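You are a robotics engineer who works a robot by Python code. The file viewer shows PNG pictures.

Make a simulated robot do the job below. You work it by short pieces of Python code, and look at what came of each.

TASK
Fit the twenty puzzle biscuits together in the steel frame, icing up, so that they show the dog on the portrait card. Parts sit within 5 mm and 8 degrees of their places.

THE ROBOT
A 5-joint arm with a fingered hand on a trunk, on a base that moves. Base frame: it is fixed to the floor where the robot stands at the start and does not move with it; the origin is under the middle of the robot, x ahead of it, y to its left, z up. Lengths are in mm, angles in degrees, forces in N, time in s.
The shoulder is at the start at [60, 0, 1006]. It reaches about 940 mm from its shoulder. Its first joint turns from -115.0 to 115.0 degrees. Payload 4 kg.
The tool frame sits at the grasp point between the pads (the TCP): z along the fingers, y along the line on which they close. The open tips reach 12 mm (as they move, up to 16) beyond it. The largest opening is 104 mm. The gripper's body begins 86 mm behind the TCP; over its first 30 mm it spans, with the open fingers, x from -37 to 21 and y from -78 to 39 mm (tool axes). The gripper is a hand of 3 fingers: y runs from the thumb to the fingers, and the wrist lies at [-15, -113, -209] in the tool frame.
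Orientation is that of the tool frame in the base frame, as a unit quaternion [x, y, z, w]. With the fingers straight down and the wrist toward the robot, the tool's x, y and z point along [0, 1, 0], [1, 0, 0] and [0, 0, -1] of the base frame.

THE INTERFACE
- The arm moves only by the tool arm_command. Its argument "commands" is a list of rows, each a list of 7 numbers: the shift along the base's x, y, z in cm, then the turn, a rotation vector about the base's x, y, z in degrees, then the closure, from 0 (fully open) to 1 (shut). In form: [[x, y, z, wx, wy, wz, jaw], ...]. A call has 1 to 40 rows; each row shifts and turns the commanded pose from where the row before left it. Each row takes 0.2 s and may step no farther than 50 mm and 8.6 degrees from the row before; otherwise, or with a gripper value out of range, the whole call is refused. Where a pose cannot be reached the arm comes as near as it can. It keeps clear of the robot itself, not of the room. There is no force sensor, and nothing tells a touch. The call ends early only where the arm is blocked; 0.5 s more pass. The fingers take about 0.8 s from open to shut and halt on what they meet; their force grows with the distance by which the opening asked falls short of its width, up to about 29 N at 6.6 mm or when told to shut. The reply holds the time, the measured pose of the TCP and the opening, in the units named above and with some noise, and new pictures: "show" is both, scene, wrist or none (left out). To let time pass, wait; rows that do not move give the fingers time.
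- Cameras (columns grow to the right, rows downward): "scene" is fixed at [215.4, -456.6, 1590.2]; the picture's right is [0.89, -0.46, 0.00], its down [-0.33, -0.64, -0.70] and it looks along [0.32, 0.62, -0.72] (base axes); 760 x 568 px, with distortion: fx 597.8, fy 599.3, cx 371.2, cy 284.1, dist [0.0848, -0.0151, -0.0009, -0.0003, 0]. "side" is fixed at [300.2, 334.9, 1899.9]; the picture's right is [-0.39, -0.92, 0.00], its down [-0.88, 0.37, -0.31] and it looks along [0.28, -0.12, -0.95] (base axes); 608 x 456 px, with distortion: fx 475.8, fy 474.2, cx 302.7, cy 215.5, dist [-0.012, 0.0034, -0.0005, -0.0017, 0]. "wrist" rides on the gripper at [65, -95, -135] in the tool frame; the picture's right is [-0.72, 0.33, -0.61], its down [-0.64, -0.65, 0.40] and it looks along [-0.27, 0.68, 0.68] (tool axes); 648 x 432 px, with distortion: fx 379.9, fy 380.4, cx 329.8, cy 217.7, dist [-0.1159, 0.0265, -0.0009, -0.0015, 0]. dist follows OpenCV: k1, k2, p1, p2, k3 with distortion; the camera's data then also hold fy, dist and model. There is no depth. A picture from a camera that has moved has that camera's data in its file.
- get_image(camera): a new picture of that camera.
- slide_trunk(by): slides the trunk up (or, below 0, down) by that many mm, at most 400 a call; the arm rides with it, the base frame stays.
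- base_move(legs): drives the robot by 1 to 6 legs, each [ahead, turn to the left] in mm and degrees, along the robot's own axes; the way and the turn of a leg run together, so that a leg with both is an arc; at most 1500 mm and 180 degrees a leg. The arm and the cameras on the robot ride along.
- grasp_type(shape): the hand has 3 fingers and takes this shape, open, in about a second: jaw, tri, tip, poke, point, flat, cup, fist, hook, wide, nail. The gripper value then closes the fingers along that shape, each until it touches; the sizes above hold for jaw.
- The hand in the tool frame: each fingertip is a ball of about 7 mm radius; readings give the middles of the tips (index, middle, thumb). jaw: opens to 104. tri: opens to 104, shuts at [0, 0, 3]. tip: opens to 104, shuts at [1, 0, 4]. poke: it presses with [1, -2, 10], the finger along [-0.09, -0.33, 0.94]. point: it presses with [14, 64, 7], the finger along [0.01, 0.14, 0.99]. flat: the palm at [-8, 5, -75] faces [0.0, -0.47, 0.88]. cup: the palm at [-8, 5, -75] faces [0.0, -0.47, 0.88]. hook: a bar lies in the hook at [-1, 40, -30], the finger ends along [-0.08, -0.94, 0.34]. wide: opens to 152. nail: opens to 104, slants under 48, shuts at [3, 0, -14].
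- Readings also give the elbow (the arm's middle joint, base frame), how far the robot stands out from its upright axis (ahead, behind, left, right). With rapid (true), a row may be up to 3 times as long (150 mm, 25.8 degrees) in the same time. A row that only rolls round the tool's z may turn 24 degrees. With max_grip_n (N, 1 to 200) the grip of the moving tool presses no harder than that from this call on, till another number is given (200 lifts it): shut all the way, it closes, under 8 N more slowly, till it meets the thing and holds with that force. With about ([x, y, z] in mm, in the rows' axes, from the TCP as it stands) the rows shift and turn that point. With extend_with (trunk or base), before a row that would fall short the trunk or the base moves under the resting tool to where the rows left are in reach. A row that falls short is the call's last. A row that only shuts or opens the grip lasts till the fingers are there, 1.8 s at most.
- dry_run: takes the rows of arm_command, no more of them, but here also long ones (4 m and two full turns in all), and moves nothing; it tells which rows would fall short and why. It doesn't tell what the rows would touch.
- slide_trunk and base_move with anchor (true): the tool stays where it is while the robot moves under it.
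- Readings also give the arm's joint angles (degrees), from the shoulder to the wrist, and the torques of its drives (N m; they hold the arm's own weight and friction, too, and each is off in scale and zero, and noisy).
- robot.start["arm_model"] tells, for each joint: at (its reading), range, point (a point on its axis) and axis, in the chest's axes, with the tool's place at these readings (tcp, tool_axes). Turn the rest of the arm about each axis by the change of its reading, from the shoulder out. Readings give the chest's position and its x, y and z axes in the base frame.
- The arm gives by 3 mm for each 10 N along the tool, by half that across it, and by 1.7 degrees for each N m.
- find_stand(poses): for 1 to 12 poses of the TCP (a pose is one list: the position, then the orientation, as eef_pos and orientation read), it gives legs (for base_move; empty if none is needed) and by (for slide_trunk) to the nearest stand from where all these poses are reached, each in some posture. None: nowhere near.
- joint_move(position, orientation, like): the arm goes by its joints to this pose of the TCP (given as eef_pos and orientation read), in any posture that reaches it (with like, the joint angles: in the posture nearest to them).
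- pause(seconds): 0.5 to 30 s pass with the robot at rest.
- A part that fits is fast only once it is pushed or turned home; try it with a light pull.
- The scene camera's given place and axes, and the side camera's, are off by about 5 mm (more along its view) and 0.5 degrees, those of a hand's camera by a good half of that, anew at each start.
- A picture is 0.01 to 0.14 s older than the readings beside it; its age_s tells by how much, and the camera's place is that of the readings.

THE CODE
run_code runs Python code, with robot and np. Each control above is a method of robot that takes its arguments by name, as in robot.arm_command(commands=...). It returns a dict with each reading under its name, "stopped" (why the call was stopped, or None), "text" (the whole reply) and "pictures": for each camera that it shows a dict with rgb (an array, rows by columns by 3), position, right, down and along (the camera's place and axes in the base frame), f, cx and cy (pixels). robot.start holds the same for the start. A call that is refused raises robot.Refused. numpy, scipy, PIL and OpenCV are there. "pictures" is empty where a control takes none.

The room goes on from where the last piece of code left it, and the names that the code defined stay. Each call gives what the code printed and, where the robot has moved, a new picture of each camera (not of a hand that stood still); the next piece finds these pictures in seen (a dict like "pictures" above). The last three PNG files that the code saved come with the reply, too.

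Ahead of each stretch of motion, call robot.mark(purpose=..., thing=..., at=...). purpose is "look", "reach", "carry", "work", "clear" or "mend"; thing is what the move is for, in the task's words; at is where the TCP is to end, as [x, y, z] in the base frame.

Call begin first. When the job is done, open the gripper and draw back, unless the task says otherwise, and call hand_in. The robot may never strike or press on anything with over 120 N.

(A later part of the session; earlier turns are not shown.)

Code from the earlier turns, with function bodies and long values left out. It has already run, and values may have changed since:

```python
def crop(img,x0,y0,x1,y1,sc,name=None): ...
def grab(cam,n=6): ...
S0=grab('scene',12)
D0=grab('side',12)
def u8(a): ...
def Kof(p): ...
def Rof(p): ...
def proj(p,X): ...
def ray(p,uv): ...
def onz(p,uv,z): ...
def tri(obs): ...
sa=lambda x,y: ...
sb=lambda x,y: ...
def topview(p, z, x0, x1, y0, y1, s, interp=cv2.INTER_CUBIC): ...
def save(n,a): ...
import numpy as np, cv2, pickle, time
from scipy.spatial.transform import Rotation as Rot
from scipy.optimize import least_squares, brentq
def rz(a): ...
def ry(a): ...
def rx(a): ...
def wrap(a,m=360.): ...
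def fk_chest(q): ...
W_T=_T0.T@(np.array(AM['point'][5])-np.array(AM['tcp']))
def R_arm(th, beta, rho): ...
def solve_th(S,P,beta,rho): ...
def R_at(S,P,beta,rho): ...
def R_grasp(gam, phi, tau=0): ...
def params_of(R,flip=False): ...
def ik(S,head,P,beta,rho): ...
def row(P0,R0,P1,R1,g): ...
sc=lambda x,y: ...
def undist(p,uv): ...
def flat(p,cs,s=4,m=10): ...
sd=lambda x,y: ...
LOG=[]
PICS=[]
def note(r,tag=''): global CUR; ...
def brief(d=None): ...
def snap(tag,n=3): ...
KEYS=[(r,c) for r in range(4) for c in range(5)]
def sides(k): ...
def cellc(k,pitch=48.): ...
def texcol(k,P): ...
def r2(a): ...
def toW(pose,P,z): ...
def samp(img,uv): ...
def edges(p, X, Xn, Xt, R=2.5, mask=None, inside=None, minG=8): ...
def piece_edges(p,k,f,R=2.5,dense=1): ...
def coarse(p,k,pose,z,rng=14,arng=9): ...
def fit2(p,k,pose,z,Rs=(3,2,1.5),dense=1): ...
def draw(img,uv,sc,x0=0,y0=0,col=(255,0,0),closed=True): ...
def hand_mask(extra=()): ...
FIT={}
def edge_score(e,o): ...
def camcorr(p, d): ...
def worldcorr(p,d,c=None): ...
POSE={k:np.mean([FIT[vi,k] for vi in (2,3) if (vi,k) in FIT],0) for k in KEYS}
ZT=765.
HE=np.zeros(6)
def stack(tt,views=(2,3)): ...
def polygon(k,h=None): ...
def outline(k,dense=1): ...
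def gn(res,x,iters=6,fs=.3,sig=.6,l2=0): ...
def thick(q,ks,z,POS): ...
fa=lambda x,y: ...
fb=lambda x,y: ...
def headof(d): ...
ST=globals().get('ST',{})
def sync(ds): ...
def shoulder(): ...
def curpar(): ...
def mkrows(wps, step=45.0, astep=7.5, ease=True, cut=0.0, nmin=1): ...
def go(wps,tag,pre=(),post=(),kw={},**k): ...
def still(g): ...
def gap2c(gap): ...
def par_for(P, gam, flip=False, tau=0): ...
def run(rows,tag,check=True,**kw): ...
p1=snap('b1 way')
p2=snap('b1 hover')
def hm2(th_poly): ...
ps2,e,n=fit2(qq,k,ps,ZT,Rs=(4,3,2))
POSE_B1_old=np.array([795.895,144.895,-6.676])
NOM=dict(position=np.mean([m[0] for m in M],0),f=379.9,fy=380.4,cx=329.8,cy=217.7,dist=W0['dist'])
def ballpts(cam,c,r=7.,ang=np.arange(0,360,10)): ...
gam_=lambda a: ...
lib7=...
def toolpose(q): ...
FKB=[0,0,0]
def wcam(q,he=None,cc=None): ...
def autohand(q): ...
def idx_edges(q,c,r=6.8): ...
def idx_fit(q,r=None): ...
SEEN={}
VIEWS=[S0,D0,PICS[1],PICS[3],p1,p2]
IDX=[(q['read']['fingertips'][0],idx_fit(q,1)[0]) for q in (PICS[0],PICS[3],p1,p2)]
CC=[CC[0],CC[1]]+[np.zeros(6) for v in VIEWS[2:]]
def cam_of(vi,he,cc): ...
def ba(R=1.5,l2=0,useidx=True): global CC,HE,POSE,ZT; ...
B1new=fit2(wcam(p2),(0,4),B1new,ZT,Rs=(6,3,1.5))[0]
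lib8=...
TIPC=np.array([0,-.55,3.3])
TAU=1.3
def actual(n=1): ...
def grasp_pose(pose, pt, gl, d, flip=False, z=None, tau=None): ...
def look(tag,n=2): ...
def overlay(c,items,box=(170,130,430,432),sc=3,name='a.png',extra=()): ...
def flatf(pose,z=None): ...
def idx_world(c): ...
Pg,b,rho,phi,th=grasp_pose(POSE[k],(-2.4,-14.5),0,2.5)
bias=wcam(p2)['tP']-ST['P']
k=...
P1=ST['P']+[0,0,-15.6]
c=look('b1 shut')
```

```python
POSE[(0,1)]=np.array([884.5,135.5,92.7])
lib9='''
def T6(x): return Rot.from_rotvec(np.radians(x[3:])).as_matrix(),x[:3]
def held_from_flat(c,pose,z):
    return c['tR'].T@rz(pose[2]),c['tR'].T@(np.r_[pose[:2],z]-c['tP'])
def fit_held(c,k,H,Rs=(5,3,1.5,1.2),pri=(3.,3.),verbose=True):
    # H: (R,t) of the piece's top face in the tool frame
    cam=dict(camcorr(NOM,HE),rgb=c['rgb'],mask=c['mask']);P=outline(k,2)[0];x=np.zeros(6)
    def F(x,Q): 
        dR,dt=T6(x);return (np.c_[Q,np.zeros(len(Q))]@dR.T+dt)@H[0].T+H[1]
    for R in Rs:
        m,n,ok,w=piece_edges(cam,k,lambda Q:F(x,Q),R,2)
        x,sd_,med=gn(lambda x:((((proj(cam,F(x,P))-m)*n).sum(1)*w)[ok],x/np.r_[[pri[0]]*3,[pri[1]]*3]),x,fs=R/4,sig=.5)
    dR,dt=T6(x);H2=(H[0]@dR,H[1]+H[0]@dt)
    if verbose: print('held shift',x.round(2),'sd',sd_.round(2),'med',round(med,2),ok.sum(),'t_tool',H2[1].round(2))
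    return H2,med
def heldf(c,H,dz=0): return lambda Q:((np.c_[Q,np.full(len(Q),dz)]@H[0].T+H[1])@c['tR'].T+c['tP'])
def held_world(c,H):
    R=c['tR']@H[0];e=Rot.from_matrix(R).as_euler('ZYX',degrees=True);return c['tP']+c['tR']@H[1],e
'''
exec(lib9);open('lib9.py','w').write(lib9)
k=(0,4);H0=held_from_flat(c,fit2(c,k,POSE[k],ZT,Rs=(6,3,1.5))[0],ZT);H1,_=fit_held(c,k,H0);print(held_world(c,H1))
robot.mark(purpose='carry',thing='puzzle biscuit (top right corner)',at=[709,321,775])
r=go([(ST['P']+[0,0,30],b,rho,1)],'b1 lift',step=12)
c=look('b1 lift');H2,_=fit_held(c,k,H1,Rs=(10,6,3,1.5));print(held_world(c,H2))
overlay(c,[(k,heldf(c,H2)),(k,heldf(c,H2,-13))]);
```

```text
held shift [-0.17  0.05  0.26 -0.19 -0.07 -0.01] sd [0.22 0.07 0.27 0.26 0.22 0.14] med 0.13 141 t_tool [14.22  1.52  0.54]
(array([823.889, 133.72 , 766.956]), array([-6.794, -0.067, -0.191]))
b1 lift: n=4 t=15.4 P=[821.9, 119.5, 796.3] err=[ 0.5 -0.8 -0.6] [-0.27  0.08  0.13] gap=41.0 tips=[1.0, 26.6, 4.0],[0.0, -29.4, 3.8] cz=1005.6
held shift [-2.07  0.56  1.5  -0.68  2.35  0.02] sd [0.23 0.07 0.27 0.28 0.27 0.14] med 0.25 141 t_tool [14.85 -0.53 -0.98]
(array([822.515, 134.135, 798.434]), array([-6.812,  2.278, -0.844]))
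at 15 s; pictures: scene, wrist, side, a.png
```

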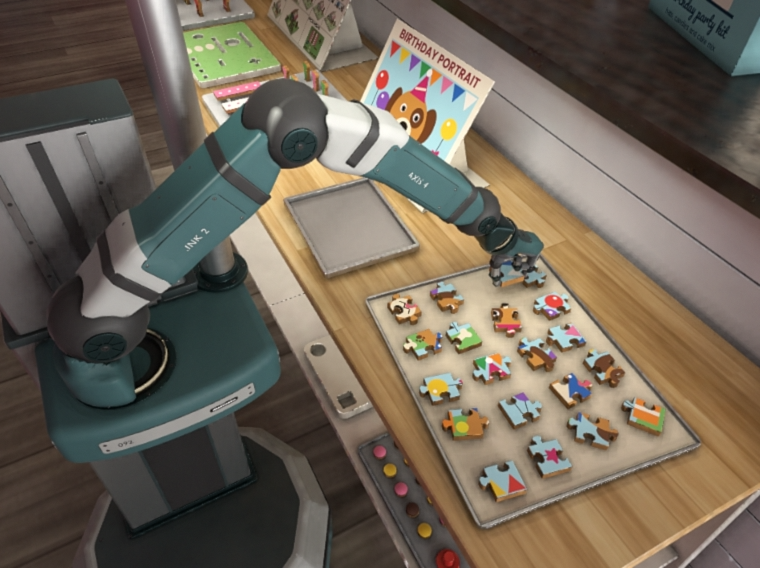

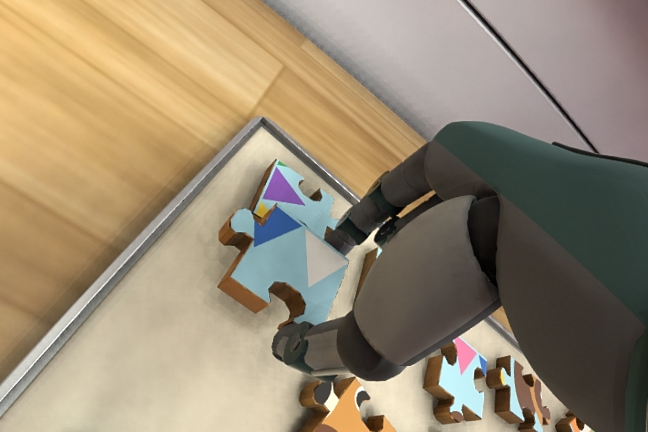

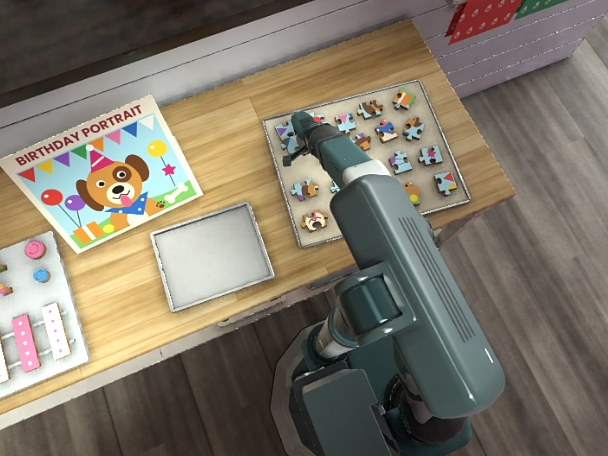

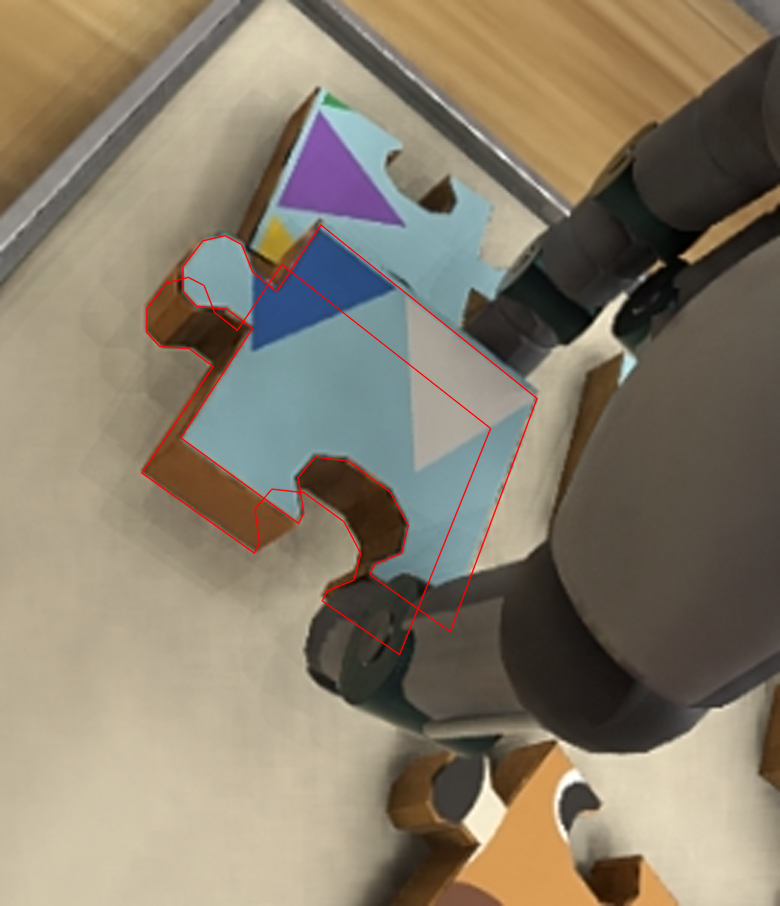

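```python
FR=np.array([642.5,435.6,-3.2]);ZF=766.7;PITCH=48.
H=H1
lib10='''
def cell_pose(k): return np.r_[FR[:2]+r2(FR[2])@cellc(k,PITCH),FR[2]]
def tool_for(H,pose,z):
    R=rz(pose[2])@H[0].T;return np.r_[pose[:2],z]-R@H[1],R
def rail_for(P,R,flip=False):
    th,b,rho=params_of(R,flip);W=P+R@W_T;n=np.array([-np.sin(np.radians(th)),np.cos(np.radians(th))]);h=rz(ST['head'])[:2,0]
    return float(((W-shoulder())[:2]@n)/(h@n))
def place_par(H,pose,z,flip=False):
    # the reachable tool pose from this stand with the wanted yaw and the least tilt
    P,R=tool_for(H,pose,z);th,b,rho=params_of(R,flip);S=shoulder();C=np.r_[pose[:2],z]
    def st(x):
        p=P.copy()
        for i in range(3): R_=R_at(S,p,x[0],x[1]);p=C-R_@H[1]
        return p,R_
    def f(x):
        e=Rot.from_matrix(rz(-pose[2])@st(x)[1]@H[0]).as_euler('ZYX',degrees=True);return e*[4,1,1]
    x=least_squares(f,[b,rho]).x;return st(x)[0],x[0],x[1],f(x)/[4,1,1]
def drive(legs,tag):
    r=robot.base_move(legs=[[float(a),float(b)] for a,b in legs]);note(r,tag);sync([CUR]);q=snap(tag,2);q['mask']=autohand(q);c=wcam(q)
    ST['P']=c['tP'].copy();ST['R']=c['tR'].copy();print(tag,np.round(legs,1).tolist(),'t',r['time'],'chest',r['chest position'],round(ST['head'],2),'P',ST['P'].round(1))
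    if r.get('stopped'): raise RuntimeError(r['stopped'])
    return c
'''
exec(lib10);open('lib10.py','w').write(lib10)
k=(0,4);Pt,Rt=tool_for(H,cell_pose(k),ZF+35);dist=rail_for(Pt,Rt);th,b,rho=params_of(Rt);Prel=Pt-dist*rz(ST['head'])[:,0];print(Pt,dist,th,b,rho,Prel)
robot.mark(purpose='carry',thing='puzzle biscuit (top right corner)',at=(Pt-[0,0,35]).tolist())
r=go([(Prel,b,rho,1)],'b1 back');c0=look('b1 back')
c=drive([[dist,0]],'b1 over')
def frame_rect(a,b_,z): return toW(FR,np.array([[a,b_],[a,-b_],[-a,-b_],[-a,b_]],float)[np.repeat([0,1,2,3],30)]*(1-np.tile(np.linspace(0,1,30),4))[:,None]+np.array([[a,-b_],[-a,-b_],[-a,b_],[a,b_]],float)[np.repeat([0,1,2,3],30)]*np.tile(np.linspace(0,1,30),4)[:,None],z)
save('a.png',np.hstack([crop(u8(c0['rgb']),0,0,430,432,2),crop(u8(c['rgb']),0,0,430,432,2)]))
```

```text
[706.742 321.6   801.621] -157.04120016158245 -0.043920923112344044 38.18860058990654 3.8560589667183383 [706.098 164.56  801.621]
b1 back: n=4 t=16.6 P=[704.2, 162.5, 802.1] err=[-1.9 -2.1  0.5] [-0.01 -0.35  0.09] gap=41.1 tips=[1.0, 26.6, 4.0],[0.0, -29.4, 3.8] cz=1004.9
b1 over [[-157.0, 0.0]] t 18.1 chest [154.1, 361.4, 1004.7] -90.24 P [705.  317.7 800.3]
at 18 s; pictures: scene, wrist, side, a.png
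```

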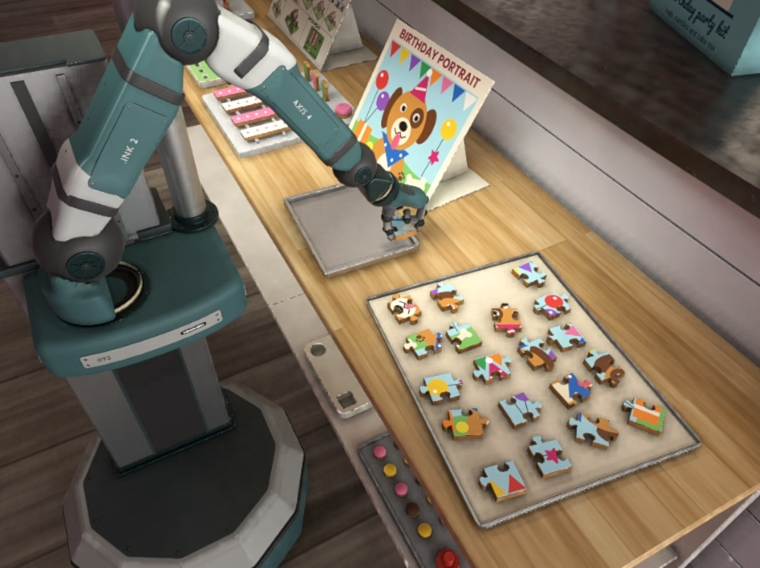

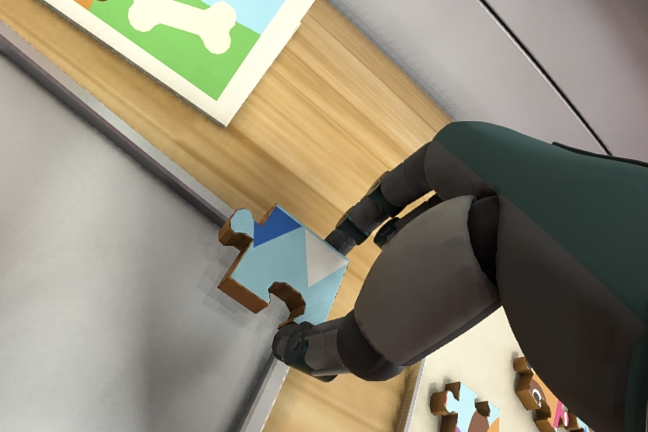

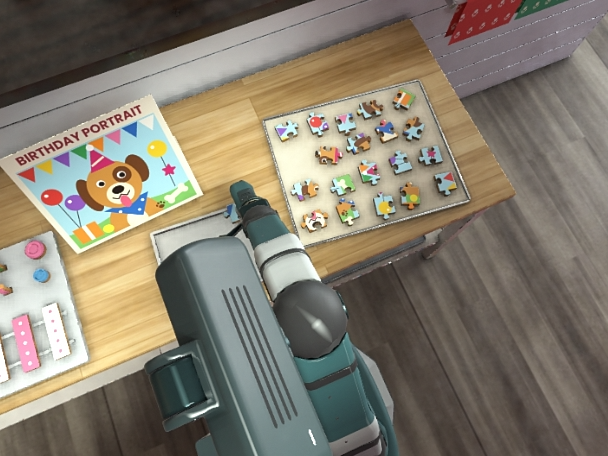

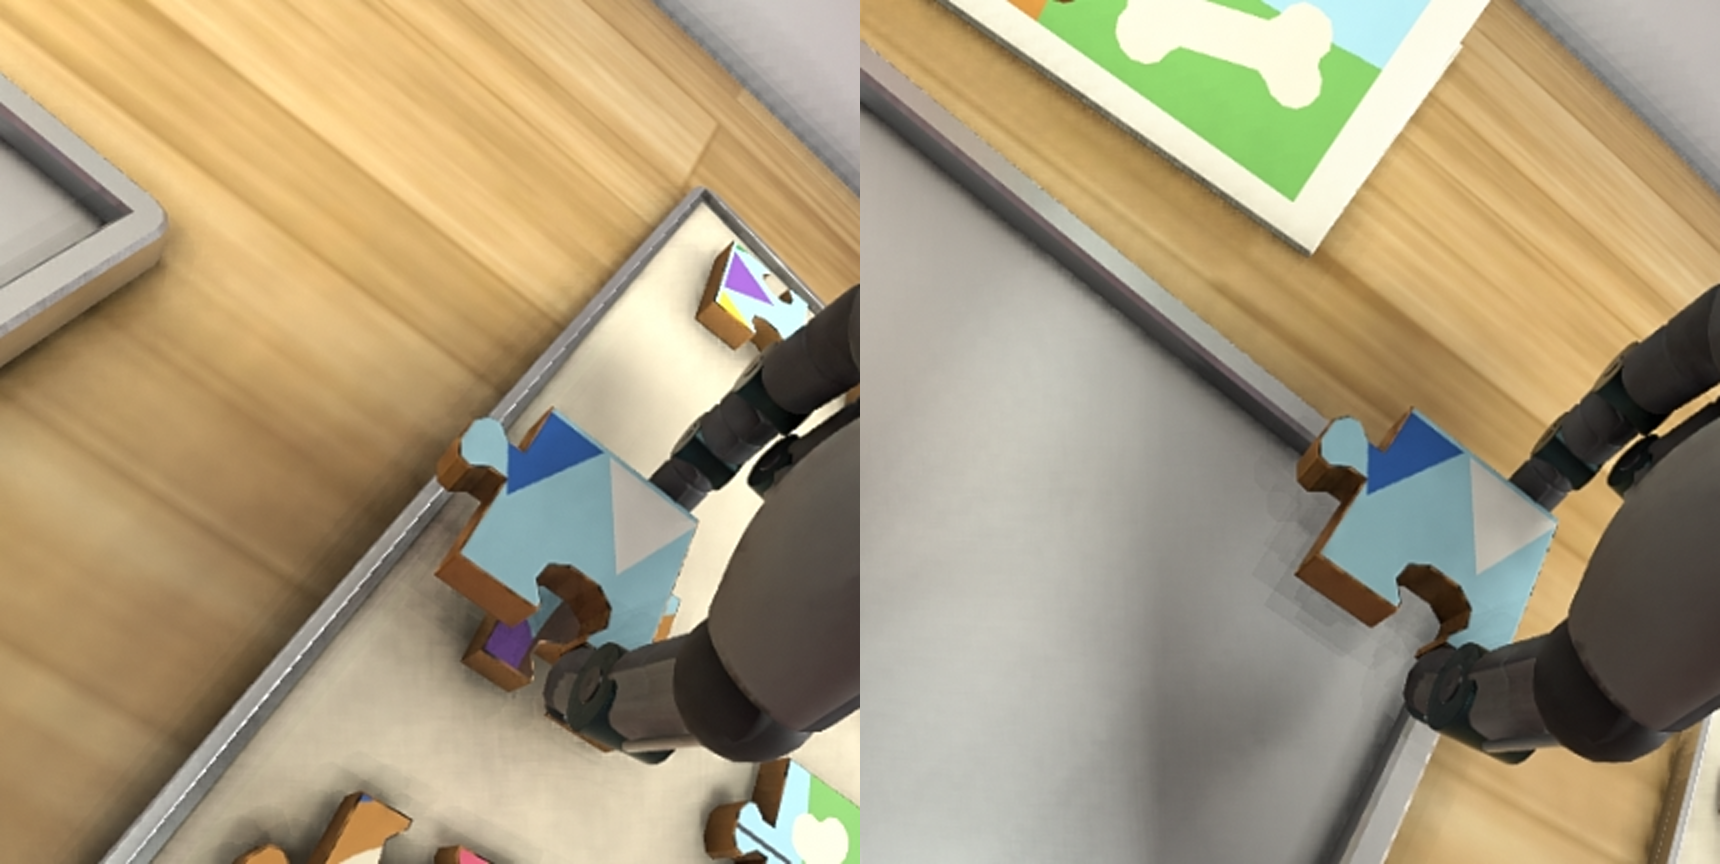

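```python
H,_=fit_held(c,(0,4),H1,Rs=(3,1.5,1.2),pri=(1,1));print(held_world(c,H))
lib11='''
def with_held(c,k,H):
    m=c['mask'].astype(np.uint8);Q=polygon(k)
    for dz in np.linspace(0,-13,8): cv2.fillPoly(m,[np.int32(proj(c,heldf(c,H,dz)(Q)))],1)
    return dict(c,mask=cv2.dilate(m,np.ones((7,7),np.uint8)).astype(bool))
def rectpts(a,b,n=50,mg=6):
    P=[];N=[]
    for nn,L,M in (((1,0),a,b),((0,1),b,a),((-1,0),a,b),((0,-1),b,a)):
        nn=np.array(nn,float);P.append(nn*L+np.outer(np.linspace(-M+mg,M-mg,n),np.abs(nn[::-1])));N.append(np.tile(nn,(n,1)))
    return np.vstack(P),np.vstack(N)
def frame_lines(F,n=50):
    # F: x,y,yaw,a,b,wall top,floor,wall width
    out=[]
    for da,z in ((0,F[5]),(0,F[6]),(F[7],F[5])):
        P,N=rectpts(F[3]+da,F[4]+da,n,6+da);T=N[:,::-1]
        out.append([toW(F[:3],Q,z) for Q in (P,P+.3*N,P+.3*T)]+[N@r2(F[2]).T])
    return out
def frame_obs(c,F,R,which=(0,1)):
    o=[]
    for i,(X,Xn,Xt,N) in enumerate(frame_lines(F)):
        if i not in which: continue
        v=X-c['position'];front=(v@c['along'])>.6*np.linalg.norm(v,axis=1);v/=np.linalg.norm(v,axis=1,keepdims=True)
        m,n,ok,w=edges(c,X,Xn,Xt,R,c.get('mask'),minG=4);ok&=front
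        if i==1: ok&=(v[:,:2]*N).sum(1)>.25
        o.append((i,m[ok],n[ok],ok,w[ok]))
    return o
def frame_res(c,F,o):
    L=frame_lines(F);return np.concatenate([((proj(c,L[i][0][ok])-m)*n).sum(1)*w if ok.any() else np.zeros(0) for i,m,n,ok,w in o])
def draw_frame(im,c,F,sc,x0=0,y0=0):
    for (X,_,_,_),col in zip(frame_lines(F),((255,0,0),(0,255,0),(0,0,255))):
        v=X-c['position'];ok=(v@c['along'])>.6*np.linalg.norm(v,axis=1)
        for u in proj(c,X[ok]): cv2.circle(im,tuple(np.int32(((u-[x0,y0]+.5)*sc-.5)*16)),20,col,-1,cv2.LINE_AA,4)
'''
exec(lib11);open('lib11.py','w').write(lib11)
Sc=camcorr(S0,CC[0]);Dc=camcorr(D0,CC[1])
FC=np.array([tri([(Sc,fa(*a_)),(Dc,fb(*b_))])[0] for a_,b_ in [((553,72),(1010,240)),((845,455),(1570,55)),((318,612),(1712,482)),((82,203),(1135,682))]]);print(FC,FC.mean(0))
print(tri([(Sc,fa(845,455)),(Dc,fb(1570,55)),(c0,np.array([133/2-.25,211/2-.25]))]),onz(c0,[[104/2,223/2]],754))
F=np.array([642.5,435.6,-3.2,97,121,763,754,8.])
cA=with_held(c0,(0,4),H);cB=with_held(c,(0,4),H)
def showF(F,cs,name='a.png'):
    ims=[]
    for cc,box,sc in cs:
        im=crop(u8(cc['rgb']),*box,sc);draw_frame(im,cc,F,sc,box[0],box[1]);ims.append(im)
    h=max(i.shape[0] for i in ims);save(name,np.hstack([cv2.copyMakeBorder(i,0,h-i.shape[0],0,0,0) for i in ims]))
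showF(F,[(cA,(0,30,100,200),5),(cB,(0,0,330,432),2),(Sc,(275,168,430,285),4)])
```

```text
held shift [-0.39  0.39 -0.18 -1.37 -0.18  0.77] sd [0.2  0.07 0.24 0.25 0.23 0.13] med 0.19 143 t_tool [14.6   1.12  0.73]
(array([706.889, 332.256, 800.18 ]), array([-2.496, -0.168, -1.392]))
[[743.866 551.823 760.335]
 [729.449 307.675 764.736]
 [536.326 320.007 764.2  ]
 [551.497 561.378 757.109]] [640.284 435.221 761.595]
(array([729.529, 307.682, 765.554]), [array([-0.1, -0.2]), array([-0.1, -0.3]), array([-0.5,  1.8])]) [[730.496 315.307 754.   ]]
at 18 s; pictures: a.png
```

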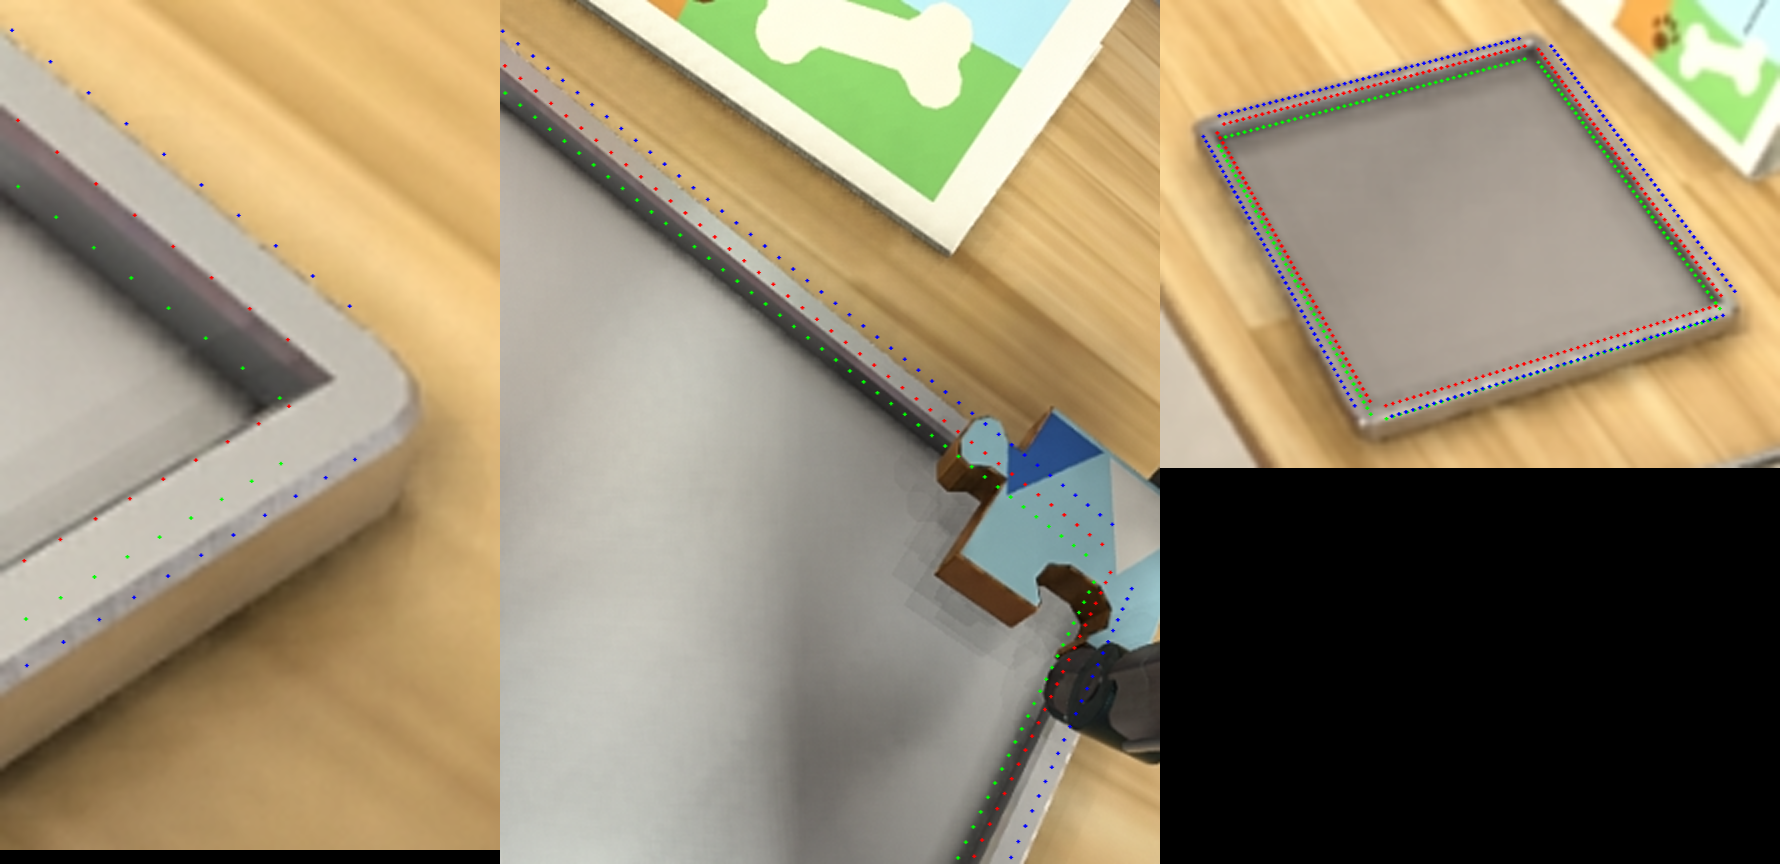

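```python
F=np.array([642.,435.6,-3.2,96.5,121,765.5,752.5,7.])
def fitF(F,cams,Rs=(4,2.5,1.5)):
    nv=len(cams);cc=np.zeros(6*nv)
    for R in Rs:
        obs=[frame_obs(worldcorr(c_,cc[6*i:6*i+6]),F,R if c_['f']<400 else max(1.2,R/2.5)) for i,c_ in enumerate(cams)]
        def res(x):
            return np.concatenate([frame_res(worldcorr(c_,x[8+6*i:14+6*i]),x[:8],o)*(1 if c_['f']<400 else .4) for i,(c_,o) in enumerate(zip(cams,obs))]),np.r_[np.concatenate([x[8+6*i:14+6*i]/(np.r_[.4,.4,.4,.06,.06,.06] if c_['f']<400 else np.r_[.7,.7,1,.05,.05,.05]) for i,c_ in enumerate(cams)]),(x[4]-x[3]-24)/.05,(x[7]-7)/.01]
        x,sd_,med=gn(res,np.r_[F,cc],fs=R/4);F=x[:8];cc=x[8:]
    print(F,sd_[:8],med);print(cc.reshape(-1,6));return F,cc.reshape(-1,6)
F,cc=fitF(F,[cA,cB,Sc,Dc])
showF(F,[(worldcorr(cA,cc[0]),(0,50,100,180),6),(worldcorr(cB,cc[1]),(130,110,240,240),6),(worldcorr(cB,cc[1]),(225,330,300,432),7)])
```

```text
<string>:67: RuntimeWarning: invalid value encountered in cast
[640.052 434.855  -3.237  97.375 121.373 764.773 752.907   7.   ] [0.536 0.423 0.094 0.237 0.238 0.731 0.795 0.01 ] 0.08228503227945141
[[-0.363 -0.108 -0.334 -0.02   0.038  0.009]
 [ 0.381 -0.019  0.284 -0.008 -0.039  0.01 ]
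 [ 0.006  0.203  0.221  0.034  0.006  0.005]
 [-0.064  0.186  0.093  0.017  0.     0.008]]
at 18 s; pictures: a.png
```

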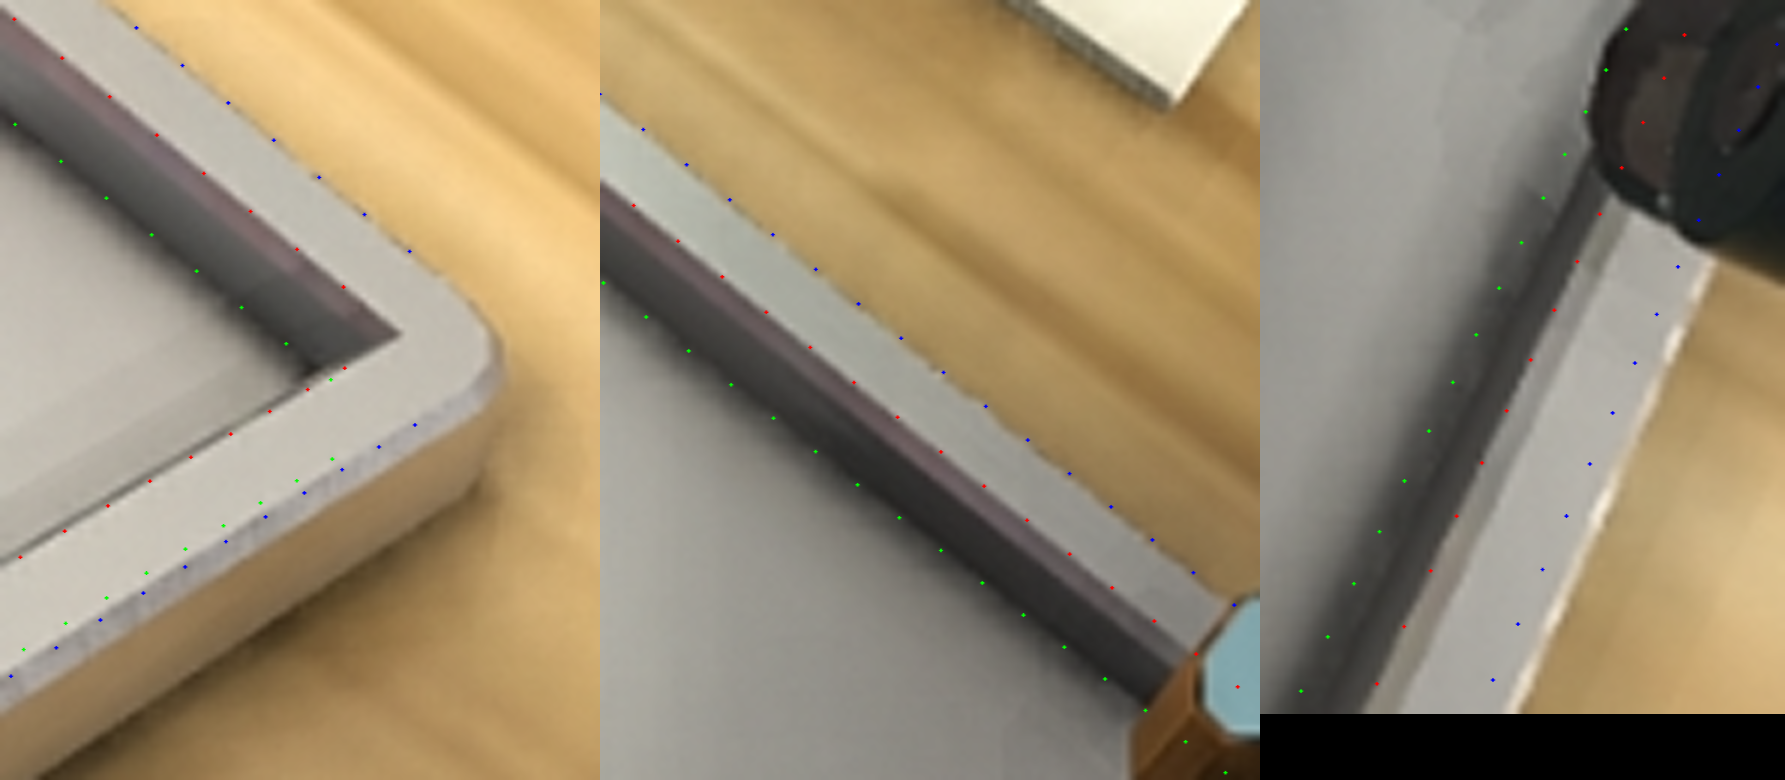

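```python
import matplotlib; matplotlib.use('Agg'); import matplotlib.pyplot as plt
fig,ax=plt.subplots(2,2,figsize=(15,9))
ss=np.arange(-20,22,.1);ZR=765.
for a_,(cam,nm,side,rng) in zip(ax.ravel(),[(cA,'A far',0,(-112,-95)),(cB,'B far',0,(-60,20)),(cA,'A right',3,(60,85)),(cB,'B right',3,(5,25))]):
    tt=np.linspace(*rng,30);n=np.array([(1,0),(0,1),(-1,0),(0,-1)][side],float);L=F[3] if side%2==0 else F[4]
    Q=n*(L+ss[None,:,None])+tt[:,None,None]*np.abs(n[::-1]);X=toW(F[:3],Q,ZR);I=samp(np.asarray(cam['rgb'],np.float32),proj(cam,X)).mean(0)
    v=X[15,200]-cam['position'];sl=(v[:2]@(r2(F[2])@n))/-v[2]
    for i,cl in enumerate('rgb'): a_.plot(ss,I[:,i],cl)
    a_.set_title(f'{nm} slope {sl:.3f}');a_.set_xticks(np.arange(-20,22,2));a_.grid()
plt.tight_layout();plt.savefig('a.png',dpi=90)
```

```text
Traceback (most recent call last):
  File "code27", line 2, in <module>
    import matplotlib; matplotlib.use('Agg'); import matplotlib.pyplot as plt
    ^^^^^^^^^^^^^^^^^
ModuleNotFoundError: No module named 'matplotlib'
at 18 s; pictures: none, as the robot has not moved
```

```python
ss=np.arange(-16,16,.04);ZR=765.;out=[]
for (cam,nm,side,rng) in [(cA,'A far',0,(-108,-97)),(cB,'B far',0,(-60,20)),(cA,'A right',3,(60,85)),(cB,'B right',3,(8,25))]:
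    tt=np.linspace(*rng,30);n=np.array([(1,0),(0,1),(-1,0),(0,-1)][side],float);L=F[3] if side%2==0 else F[4]
    Q=n*(L+ss[None,:,None])+tt[:,None,None]*np.abs(n[::-1]);X=toW(F[:3],Q,ZR);I=samp(np.asarray(cam['rgb'],np.float32),proj(cam,X)).mean(0)
    v=X[15,400]-cam['position'];sl=(v[:2]@(r2(F[2])@n))/-v[2]
    im=np.full((330,800,3),255,np.uint8);im[:40]=u8(I)[None]
    for x in range(-16,16): cv2.line(im,((x+16)*25,40),((x+16)*25,310),(220,220,220) if x%2 else (170,170,170),1);x%2 or cv2.putText(im,str(x),((x+16)*25-8,325),0,.4,(0,0,0))
    for i,cl in enumerate([(255,0,0),(0,150,0),(0,0,255)]): cv2.polylines(im,[np.int32(np.c_[np.arange(800),305-I[:,i]])],False,cl,1,cv2.LINE_AA)
    cv2.putText(im,f'{nm} slope {sl:.3f}',(10,60),0,.6,(0,0,0));out.append(im)
save('a.png',np.vstack([np.hstack(out[:2]),np.hstack(out[2:])]))
```

```text
at 18 s; pictures: a.png
```

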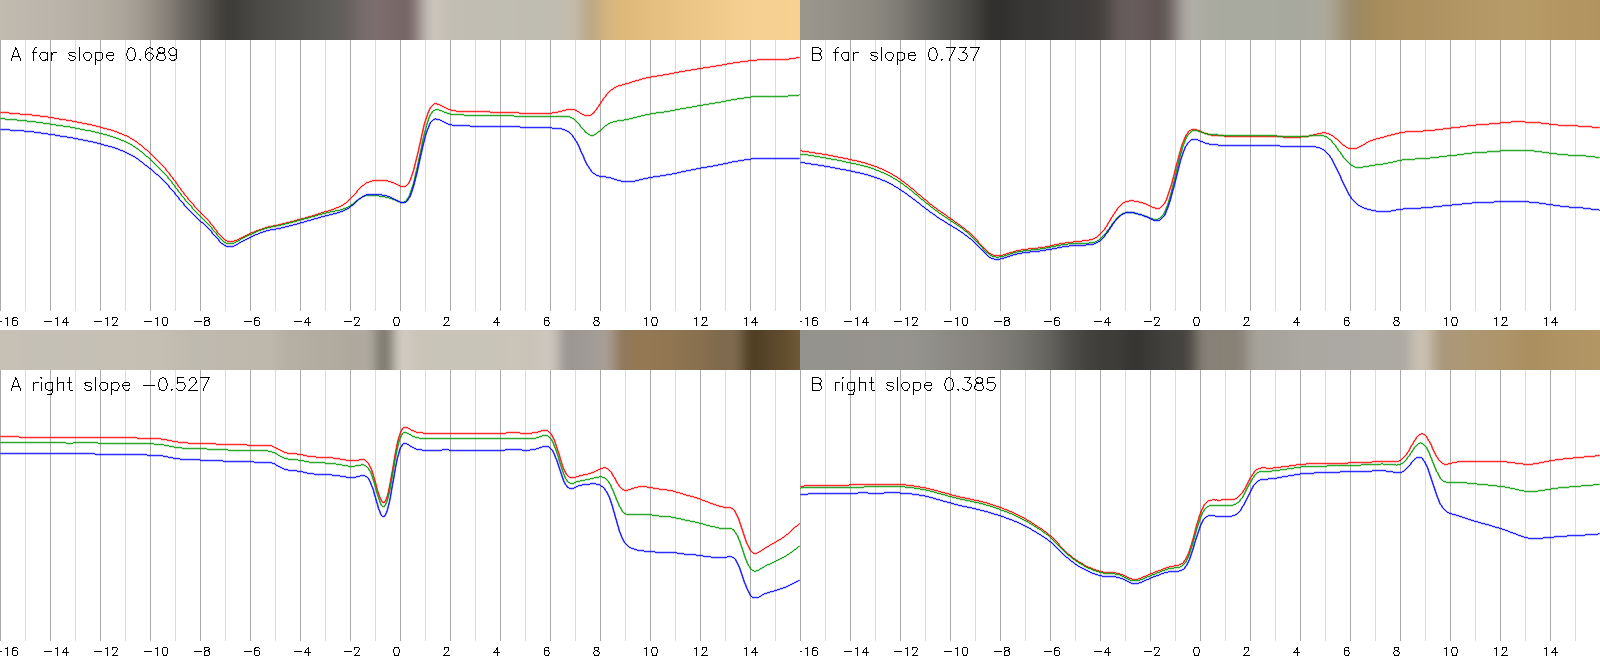

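```python
for nm,cam,ks in (('A',cA,[(0,1),(2,2),(3,4),(1,1),(3,3)]),('B',cB,[(1,1),(1,2),(2,2),(1,0)])):
    for k in ks:
        u=proj(cam,toW(POSE[k],np.zeros((1,2)),ZT))[0];ps,e,n=fit2(cam,k,POSE[k],ZT,Rs=(6,4,2,1.5),dense=2);print(nm,k,u.round(),(ps-POSE[k]).round(2),round(e,2),n)
def shift_between(c1,c2,z,box,s=3):
    a=topview(c1,z,*box,s).mean(2);b_=topview(c2,z,*box,s).mean(2)
    hp=lambda x:cv2.GaussianBlur(x,(0,0),1.5)-cv2.GaussianBlur(x,(0,0),8);a=hp(a);b_=hp(b_);m=6*s
    r_=cv2.matchTemplate(a,b_[m:-m,m:-m],cv2.TM_CCOEFF_NORMED);i,j=np.unravel_index(r_.argmax(),r_.shape);return (-(i-m)/s,-(j-m)/s,round(float(r_.max()),2))
Sn=camcorr(S0,CC[0])
for z in (748,751,754,757):
    print(z,[shift_between(a_,b_,z,(760,900,250,370)) for a_,b_ in ((cA,cB),(cA,Sc),(cB,Sc),(Sc,Dc))],shift_between(Sc,Dc,z,(930,1060,100,330)),shift_between(Sc,Dc,z,(490,535,230,500)))
save('a.png',np.hstack([topview(x,752,700,1000,150,430,2) for x in (cA,cB,Sc)]))
```

```text
A (0, 1) [381. 152.] [ 1.69 -0.2   0.46] 0.08 122
A (2, 2) [202. 478.] [-0.19 -0.25  0.05] 0.11 32
A (3, 4) [413. 435.] [ 0.8  -0.66  0.4 ] 0.17 75
A (1, 1) [295. 311.] [ 0.47 -0.58 -0.65] 0.06 16
A (3, 3) [358. 571.] [0. 0. 0.] 9 0
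B (1, 1) [479. 427.] [-1.38  0.06 -0.32] 0.24 102
B (1, 2) [547. 391.] [-2.54  1.33  1.26] 0.22 50
B (2, 2) [458. 580.] [0. 0. 0.] 9 0
B (1, 0) [545. 306.] [0. 0. 0.] 9 0
748 [(np.float64(3.0), np.float64(-3.0), 0.06), (np.float64(1.0), np.float64(-6.0), 0.36), (np.float64(-1.6666666666666667), np.float64(6.0), 0.17), (np.float64(0.3333333333333333), np.float64(0.6666666666666666), 0.96)] (np.float64(0.6666666666666666), np.float64(0.6666666666666666), 0.82) (np.float64(0.6666666666666666), np.float64(-0.3333333333333333), 0.84)
751 [(np.float64(3.0), np.float64(-5.666666666666667), 0.06), (np.float64(0.0), np.float64(-6.0), 0.34), (np.float64(-3.0), np.float64(6.0), 0.17), (np.float64(-0.6666666666666666), np.float64(-2.0), 0.97)] (np.float64(-0.3333333333333333), np.float64(-2.0), 0.81) (np.float64(0.3333333333333333), np.float64(-3.0), 0.84)
754 [(np.float64(3.0), np.float64(-6.0), 0.05), (np.float64(-1.3333333333333333), np.float64(-6.0), 0.31), (np.float64(-4.333333333333333), np.float64(6.0), 0.16), (np.float64(-1.3333333333333333), np.float64(-5.0), 0.97)] (np.float64(-1.3333333333333333), np.float64(-4.666666666666667), 0.8) (np.float64(0.0), np.float64(-6.0), 0.84)
757 [(np.float64(3.0), np.float64(-5.0), 0.05), (np.float64(-2.6666666666666665), np.float64(-0.6666666666666666), 0.23), (np.float64(-6.0), np.float64(6.0), 0.12), (np.float64(-2.3333333333333335), np.float64(-6.0), 0.96)] (np.float64(-2.3333333333333335), np.float64(-6.0), 0.77) (np.float64(-0.6666666666666666), np.float64(-6.0), 0.81)
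at 18 s; pictures: a.png
```

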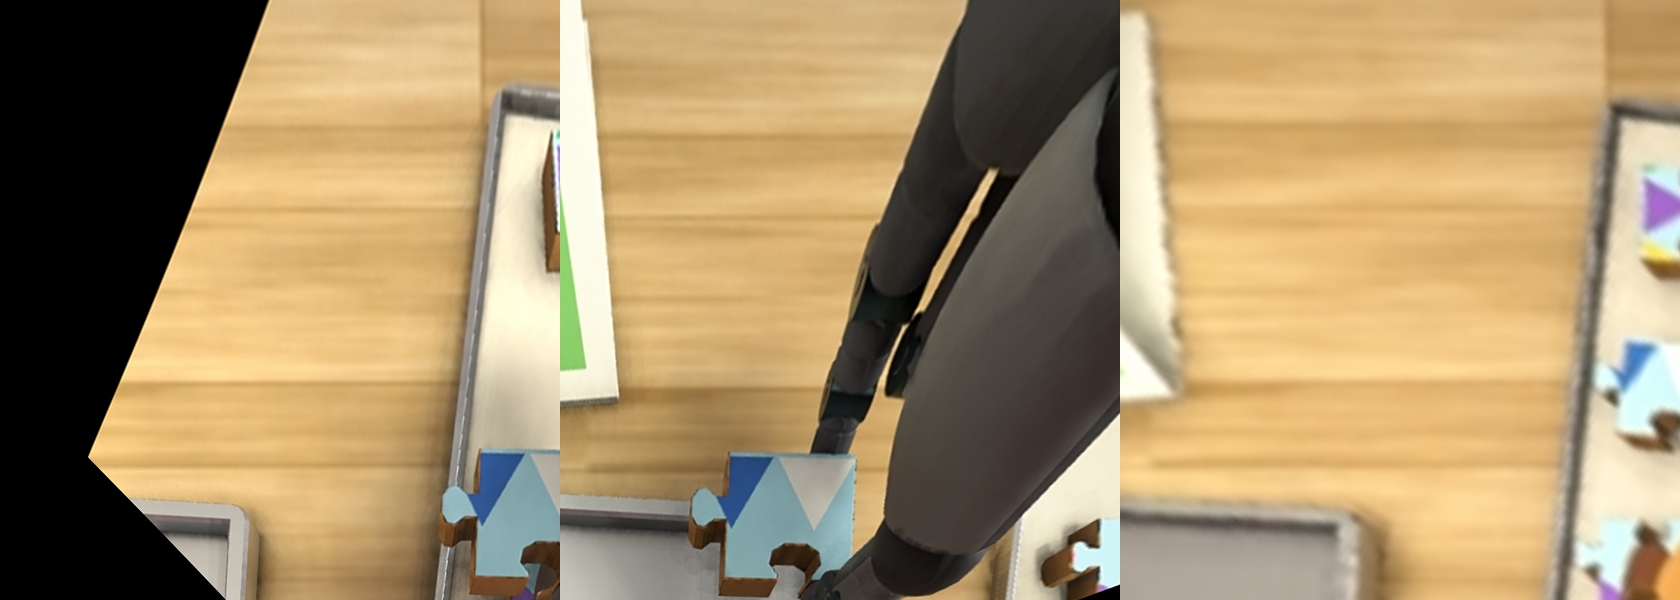

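```python
ss=np.arange(-16,16,.04)+4;out=[]
for side,nm in enumerate(['far','left','near','right']):
  for cam,cn in ((Sc,'scene'),(Dc,'side')):
    M=F[4] if side%2==0 else F[3];tt=np.linspace(-M+15,M-15,150);n=np.array([(1,0),(0,1),(-1,0),(0,-1)][side],float);L=F[3] if side%2==0 else F[4]
    Q=n*(L+ss[None,:,None])+tt[:,None,None]*np.abs(n[::-1]);X=toW(F[:3],Q,ZR);I=samp(np.asarray(cam['rgb'],np.float32),proj(cam,X)).mean(0)
    v=X[75,400]-cam['position'];sl=(v[:2]@(r2(F[2])@n))/-v[2]
    im=np.full((300,800,3),255,np.uint8);im[:25]=u8(I)[None]
    for x in range(-12,20): cv2.line(im,((x+12)*25,25),((x+12)*25,285),(220,220,220) if x%2 else (170,170,170),1);x%2 or cv2.putText(im,str(x),((x+12)*25-8,297),0,.4,(0,0,0))
    for i,cl in enumerate([(255,0,0),(0,150,0),(0,0,255)]): cv2.polylines(im,[np.int32(np.c_[np.arange(800),285-I[:,i]])],False,cl,1,cv2.LINE_AA)
    ch=I[:,0]-I[:,2];cv2.polylines(im,[np.int32(np.c_[np.arange(800),285-ch])],False,(0,0,0),1,cv2.LINE_AA)
    cv2.putText(im,f'{nm} {cn} slope {sl:.3f}',(10,45),0,.6,(0,0,0));out.append(im)
save('a.png',np.vstack([np.hstack(out[i:i+2]) for i in range(0,8,2)]))
```

```text
at 18 s; pictures: a.png
```

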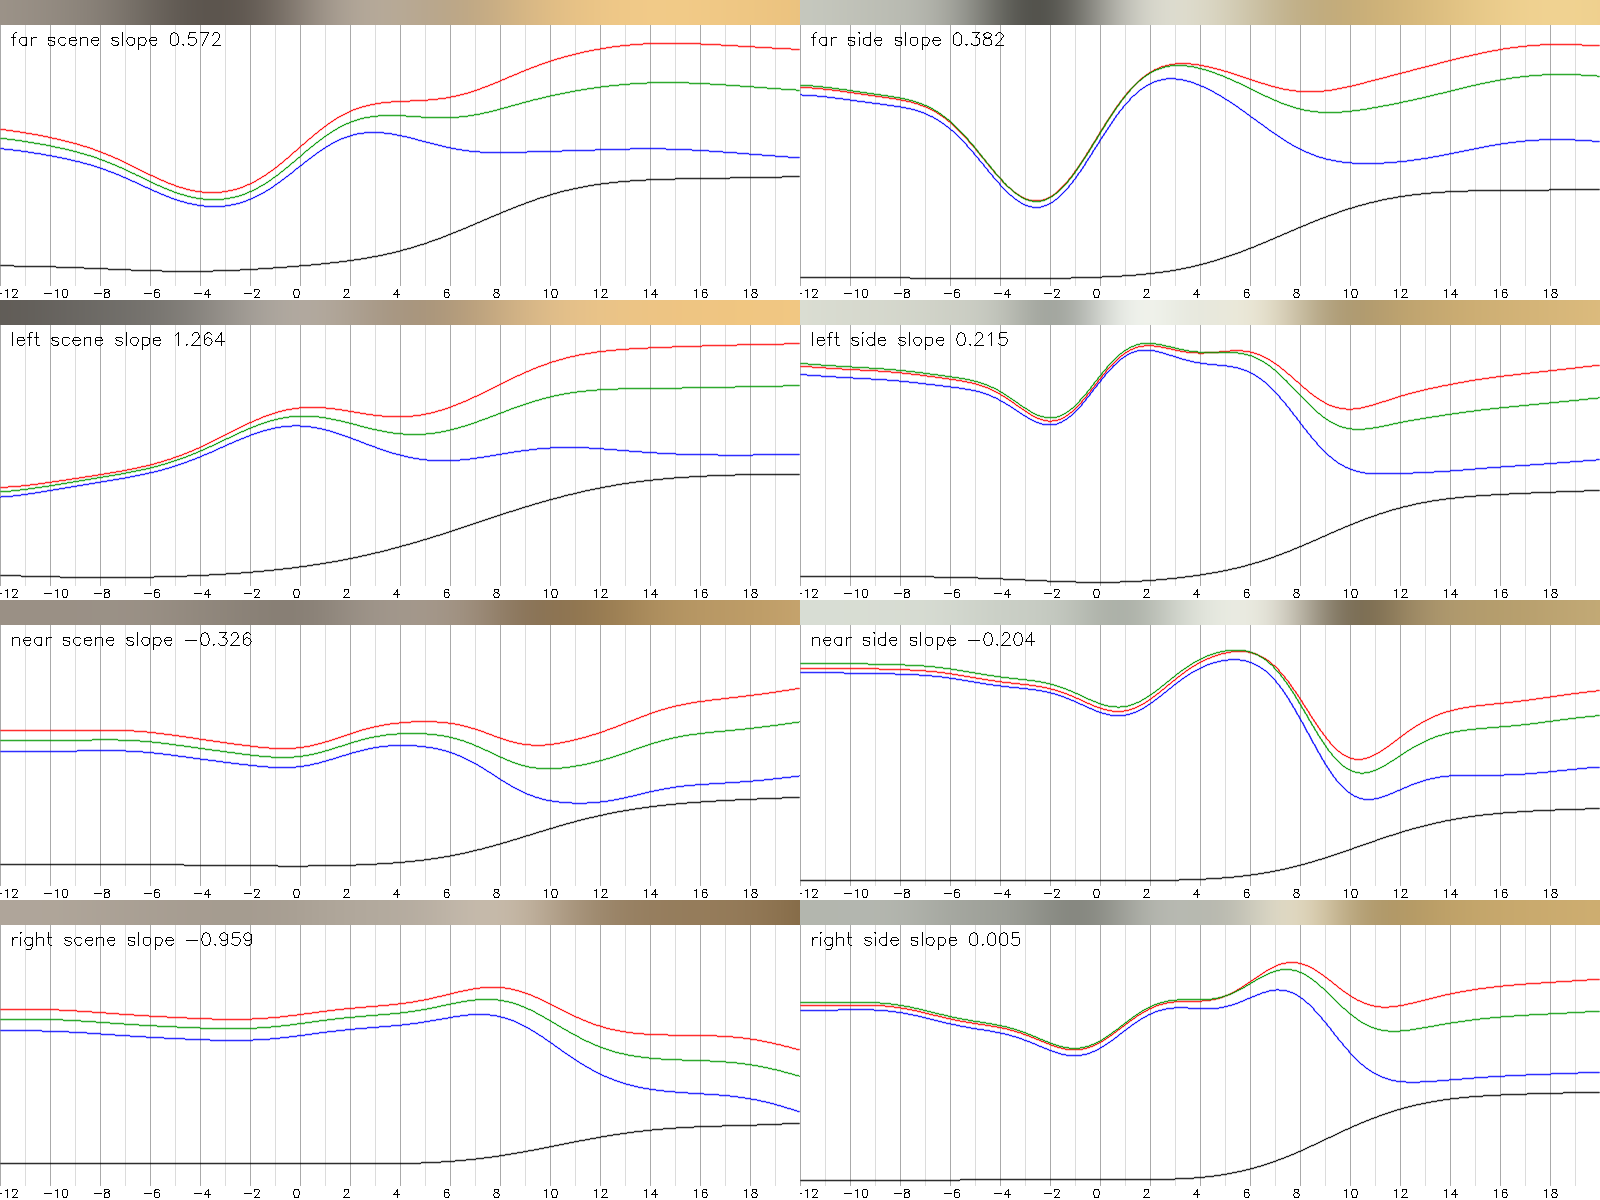

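```python
lib12='''
def frame_lines(F,n=70):
    # F: x,y,yaw,a,b,wall top ; lines: chamfer top, chamfer foot, outer top
    out=[]
    for da,z in ((1.5,F[5]),(0,F[5]-1.5),(8,F[5])):
        P,N=rectpts(F[3]+da,F[4]+da,n,3+da);T=N[:,::-1]
        out.append([toW(F[:3],Q,z) for Q in (P,P+.3*N,P+.3*T)]+[N@r2(F[2]).T])
    return out
def frame_obs(c,F,R,which=(0,1,2)):
    o=[]
    for i,(X,Xn,Xt,N) in enumerate(frame_lines(F)):
        if i not in which: continue
        v=X-c['position'];front=(v@c['along'])>.68*np.linalg.norm(v,axis=1);sl=(v[:,:2]*N).sum(1)/-v[:,2]
        Xs=np.where(front[:,None],X,c['position']+c['along']*100);d1=np.where(front[:,None],Xn-X,c['right']);d2=np.where(front[:,None],Xt-X,c['down'])
        m,n,ok,w=edges(c,Xs,Xs+d1,Xs+d2,R,c.get('mask'),minG=5);ok&=front&(np.linalg.norm(v,axis=1)<330)
        if i==1: ok&=(sl>0)
        if i==2: ok&=(sl>.8)|(sl<.45)
        if i==0: ok&=(sl>-.3)|(sl<-.9)
        o.append((i,m[ok],n[ok],ok,w[ok]*.6))
    return o
def frame_score(c,F):
    t=0;img=np.asarray(c['rgb'],np.float32);Hh,Ww=img.shape[:2]
    for i,(X,Xn,Xt,N) in enumerate(frame_lines(F,40)):
        v=X-c['position'];ok=(v@c['along'])>.68*np.linalg.norm(v,axis=1)
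        if not ok.any(): continue
        u=proj(c,X[ok]);d=proj(c,Xn[ok])-u;d/=np.linalg.norm(d,axis=1,keepdims=True);k=(u[:,0]>2)&(u[:,0]<Ww-3)&(u[:,1]>2)&(u[:,1]<Hh-3)
        k[k]&=~c['mask'][u[k,1].astype(int),u[k,0].astype(int)]
        if k.any(): t+=np.sqrt(np.linalg.norm(samp(img,(u+.7*d)[k][None])-samp(img,(u-.7*d)[k][None]),axis=2)).sum()
    return t
def frame_shift(c,F,rng=3.5):
    g=np.arange(-rng,rng+.01,.35);x=np.zeros(2)
    for it in range(2):
        for ax in (0,1):
            d=r2(F[2])[:,ax];s=[frame_score(c,np.r_[F[:2]+r2(F[2])[:,1-ax]*x[1-ax]+d*t,F[2:]]) for t in g];x[ax]=g[np.argmax(s)]
    F2=np.r_[F[:2]+r2(F[2])@x,F[2:]];o=frame_obs(c,F2,1.3)
    y,sd_,med=gn(lambda y:(frame_res(c,np.r_[y,F[3:]],o),(y-F2[:3])/[1,1,.1]),F2[:3]);return np.r_[y,F[3:]],sd_
'''
exec(lib12);open('lib12.py','w').write(lib12)
F=np.array([639.4,434.4,-3.24,96.6,120.8,766.]);FR=F[:3].copy();ZF=F[5]+5
print(frame_shift(cA,F),frame_shift(cB,F))
ST['P']=ST['P']+[0,0,1.0]
k=(0,4);Pt,b,rho,e=place_par(H,cell_pose(k),783);print(Pt,b,rho,e)
r=go([(Pt,b,rho,1)],'b1 pre',step=12)
c=look('b1 pre');H,_=fit_held(c,k,H,Rs=(3,1.5,1.2),pri=(.7,1));cm=with_held(c,k,H);F2,sd_=frame_shift(cm,F);print(F2,sd_)
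Cw,e=held_world(c,H);print(Cw,e,'off cell',r2(-F2[2])@(Cw[:2]-F2[:2])-cellc(k),e[0]-F2[2])
im=overlay(c,[(k,heldf(c,H)),(k,heldf(c,H,-13))],box=(100,100,400,432),name=None);draw_frame(im,c,F2,3,100,100);save('a.png',im)
```

```text
(array([639.43 , 435.487,  -3.241,  96.6  , 120.8  , 766.   ]), array([0.237, 0.173, 0.096])) (array([637.624, 434.485,  -3.302,  96.6  , 120.8  , 766.   ]), array([0.078, 0.101, 0.074]))
[703.729 319.975 782.915] 38.09041636746348 5.0346038216485 [-0.03  -0.037 -0.647]
b1 pre: n=3 t=18.9 P=[704.7, 321.0, 782.8] err=[ 1.   1.  -0.1] [ 0.01 -0.04 -0.19] gap=41.1 tips=[1.0, 26.6, 4.0],[0.0, -29.4, 3.8] cz=1006.0
held shift [-0.14  0.01  0.18 -0.22  0.02 -0.18] sd [0.2  0.06 0.25 0.26 0.22 0.13] med 0.15 142 t_tool [14.63  0.99  0.54]
[638.403 434.826  -3.301  96.6   120.8   766.   ] [0.072 0.115 0.072]
[705.956 335.561 783.313] [-3.562 -0.091 -0.855] off cell [1.157 0.79 ] -0.2611027254713236
at 19 s; pictures: scene, wrist, side, a.png
```

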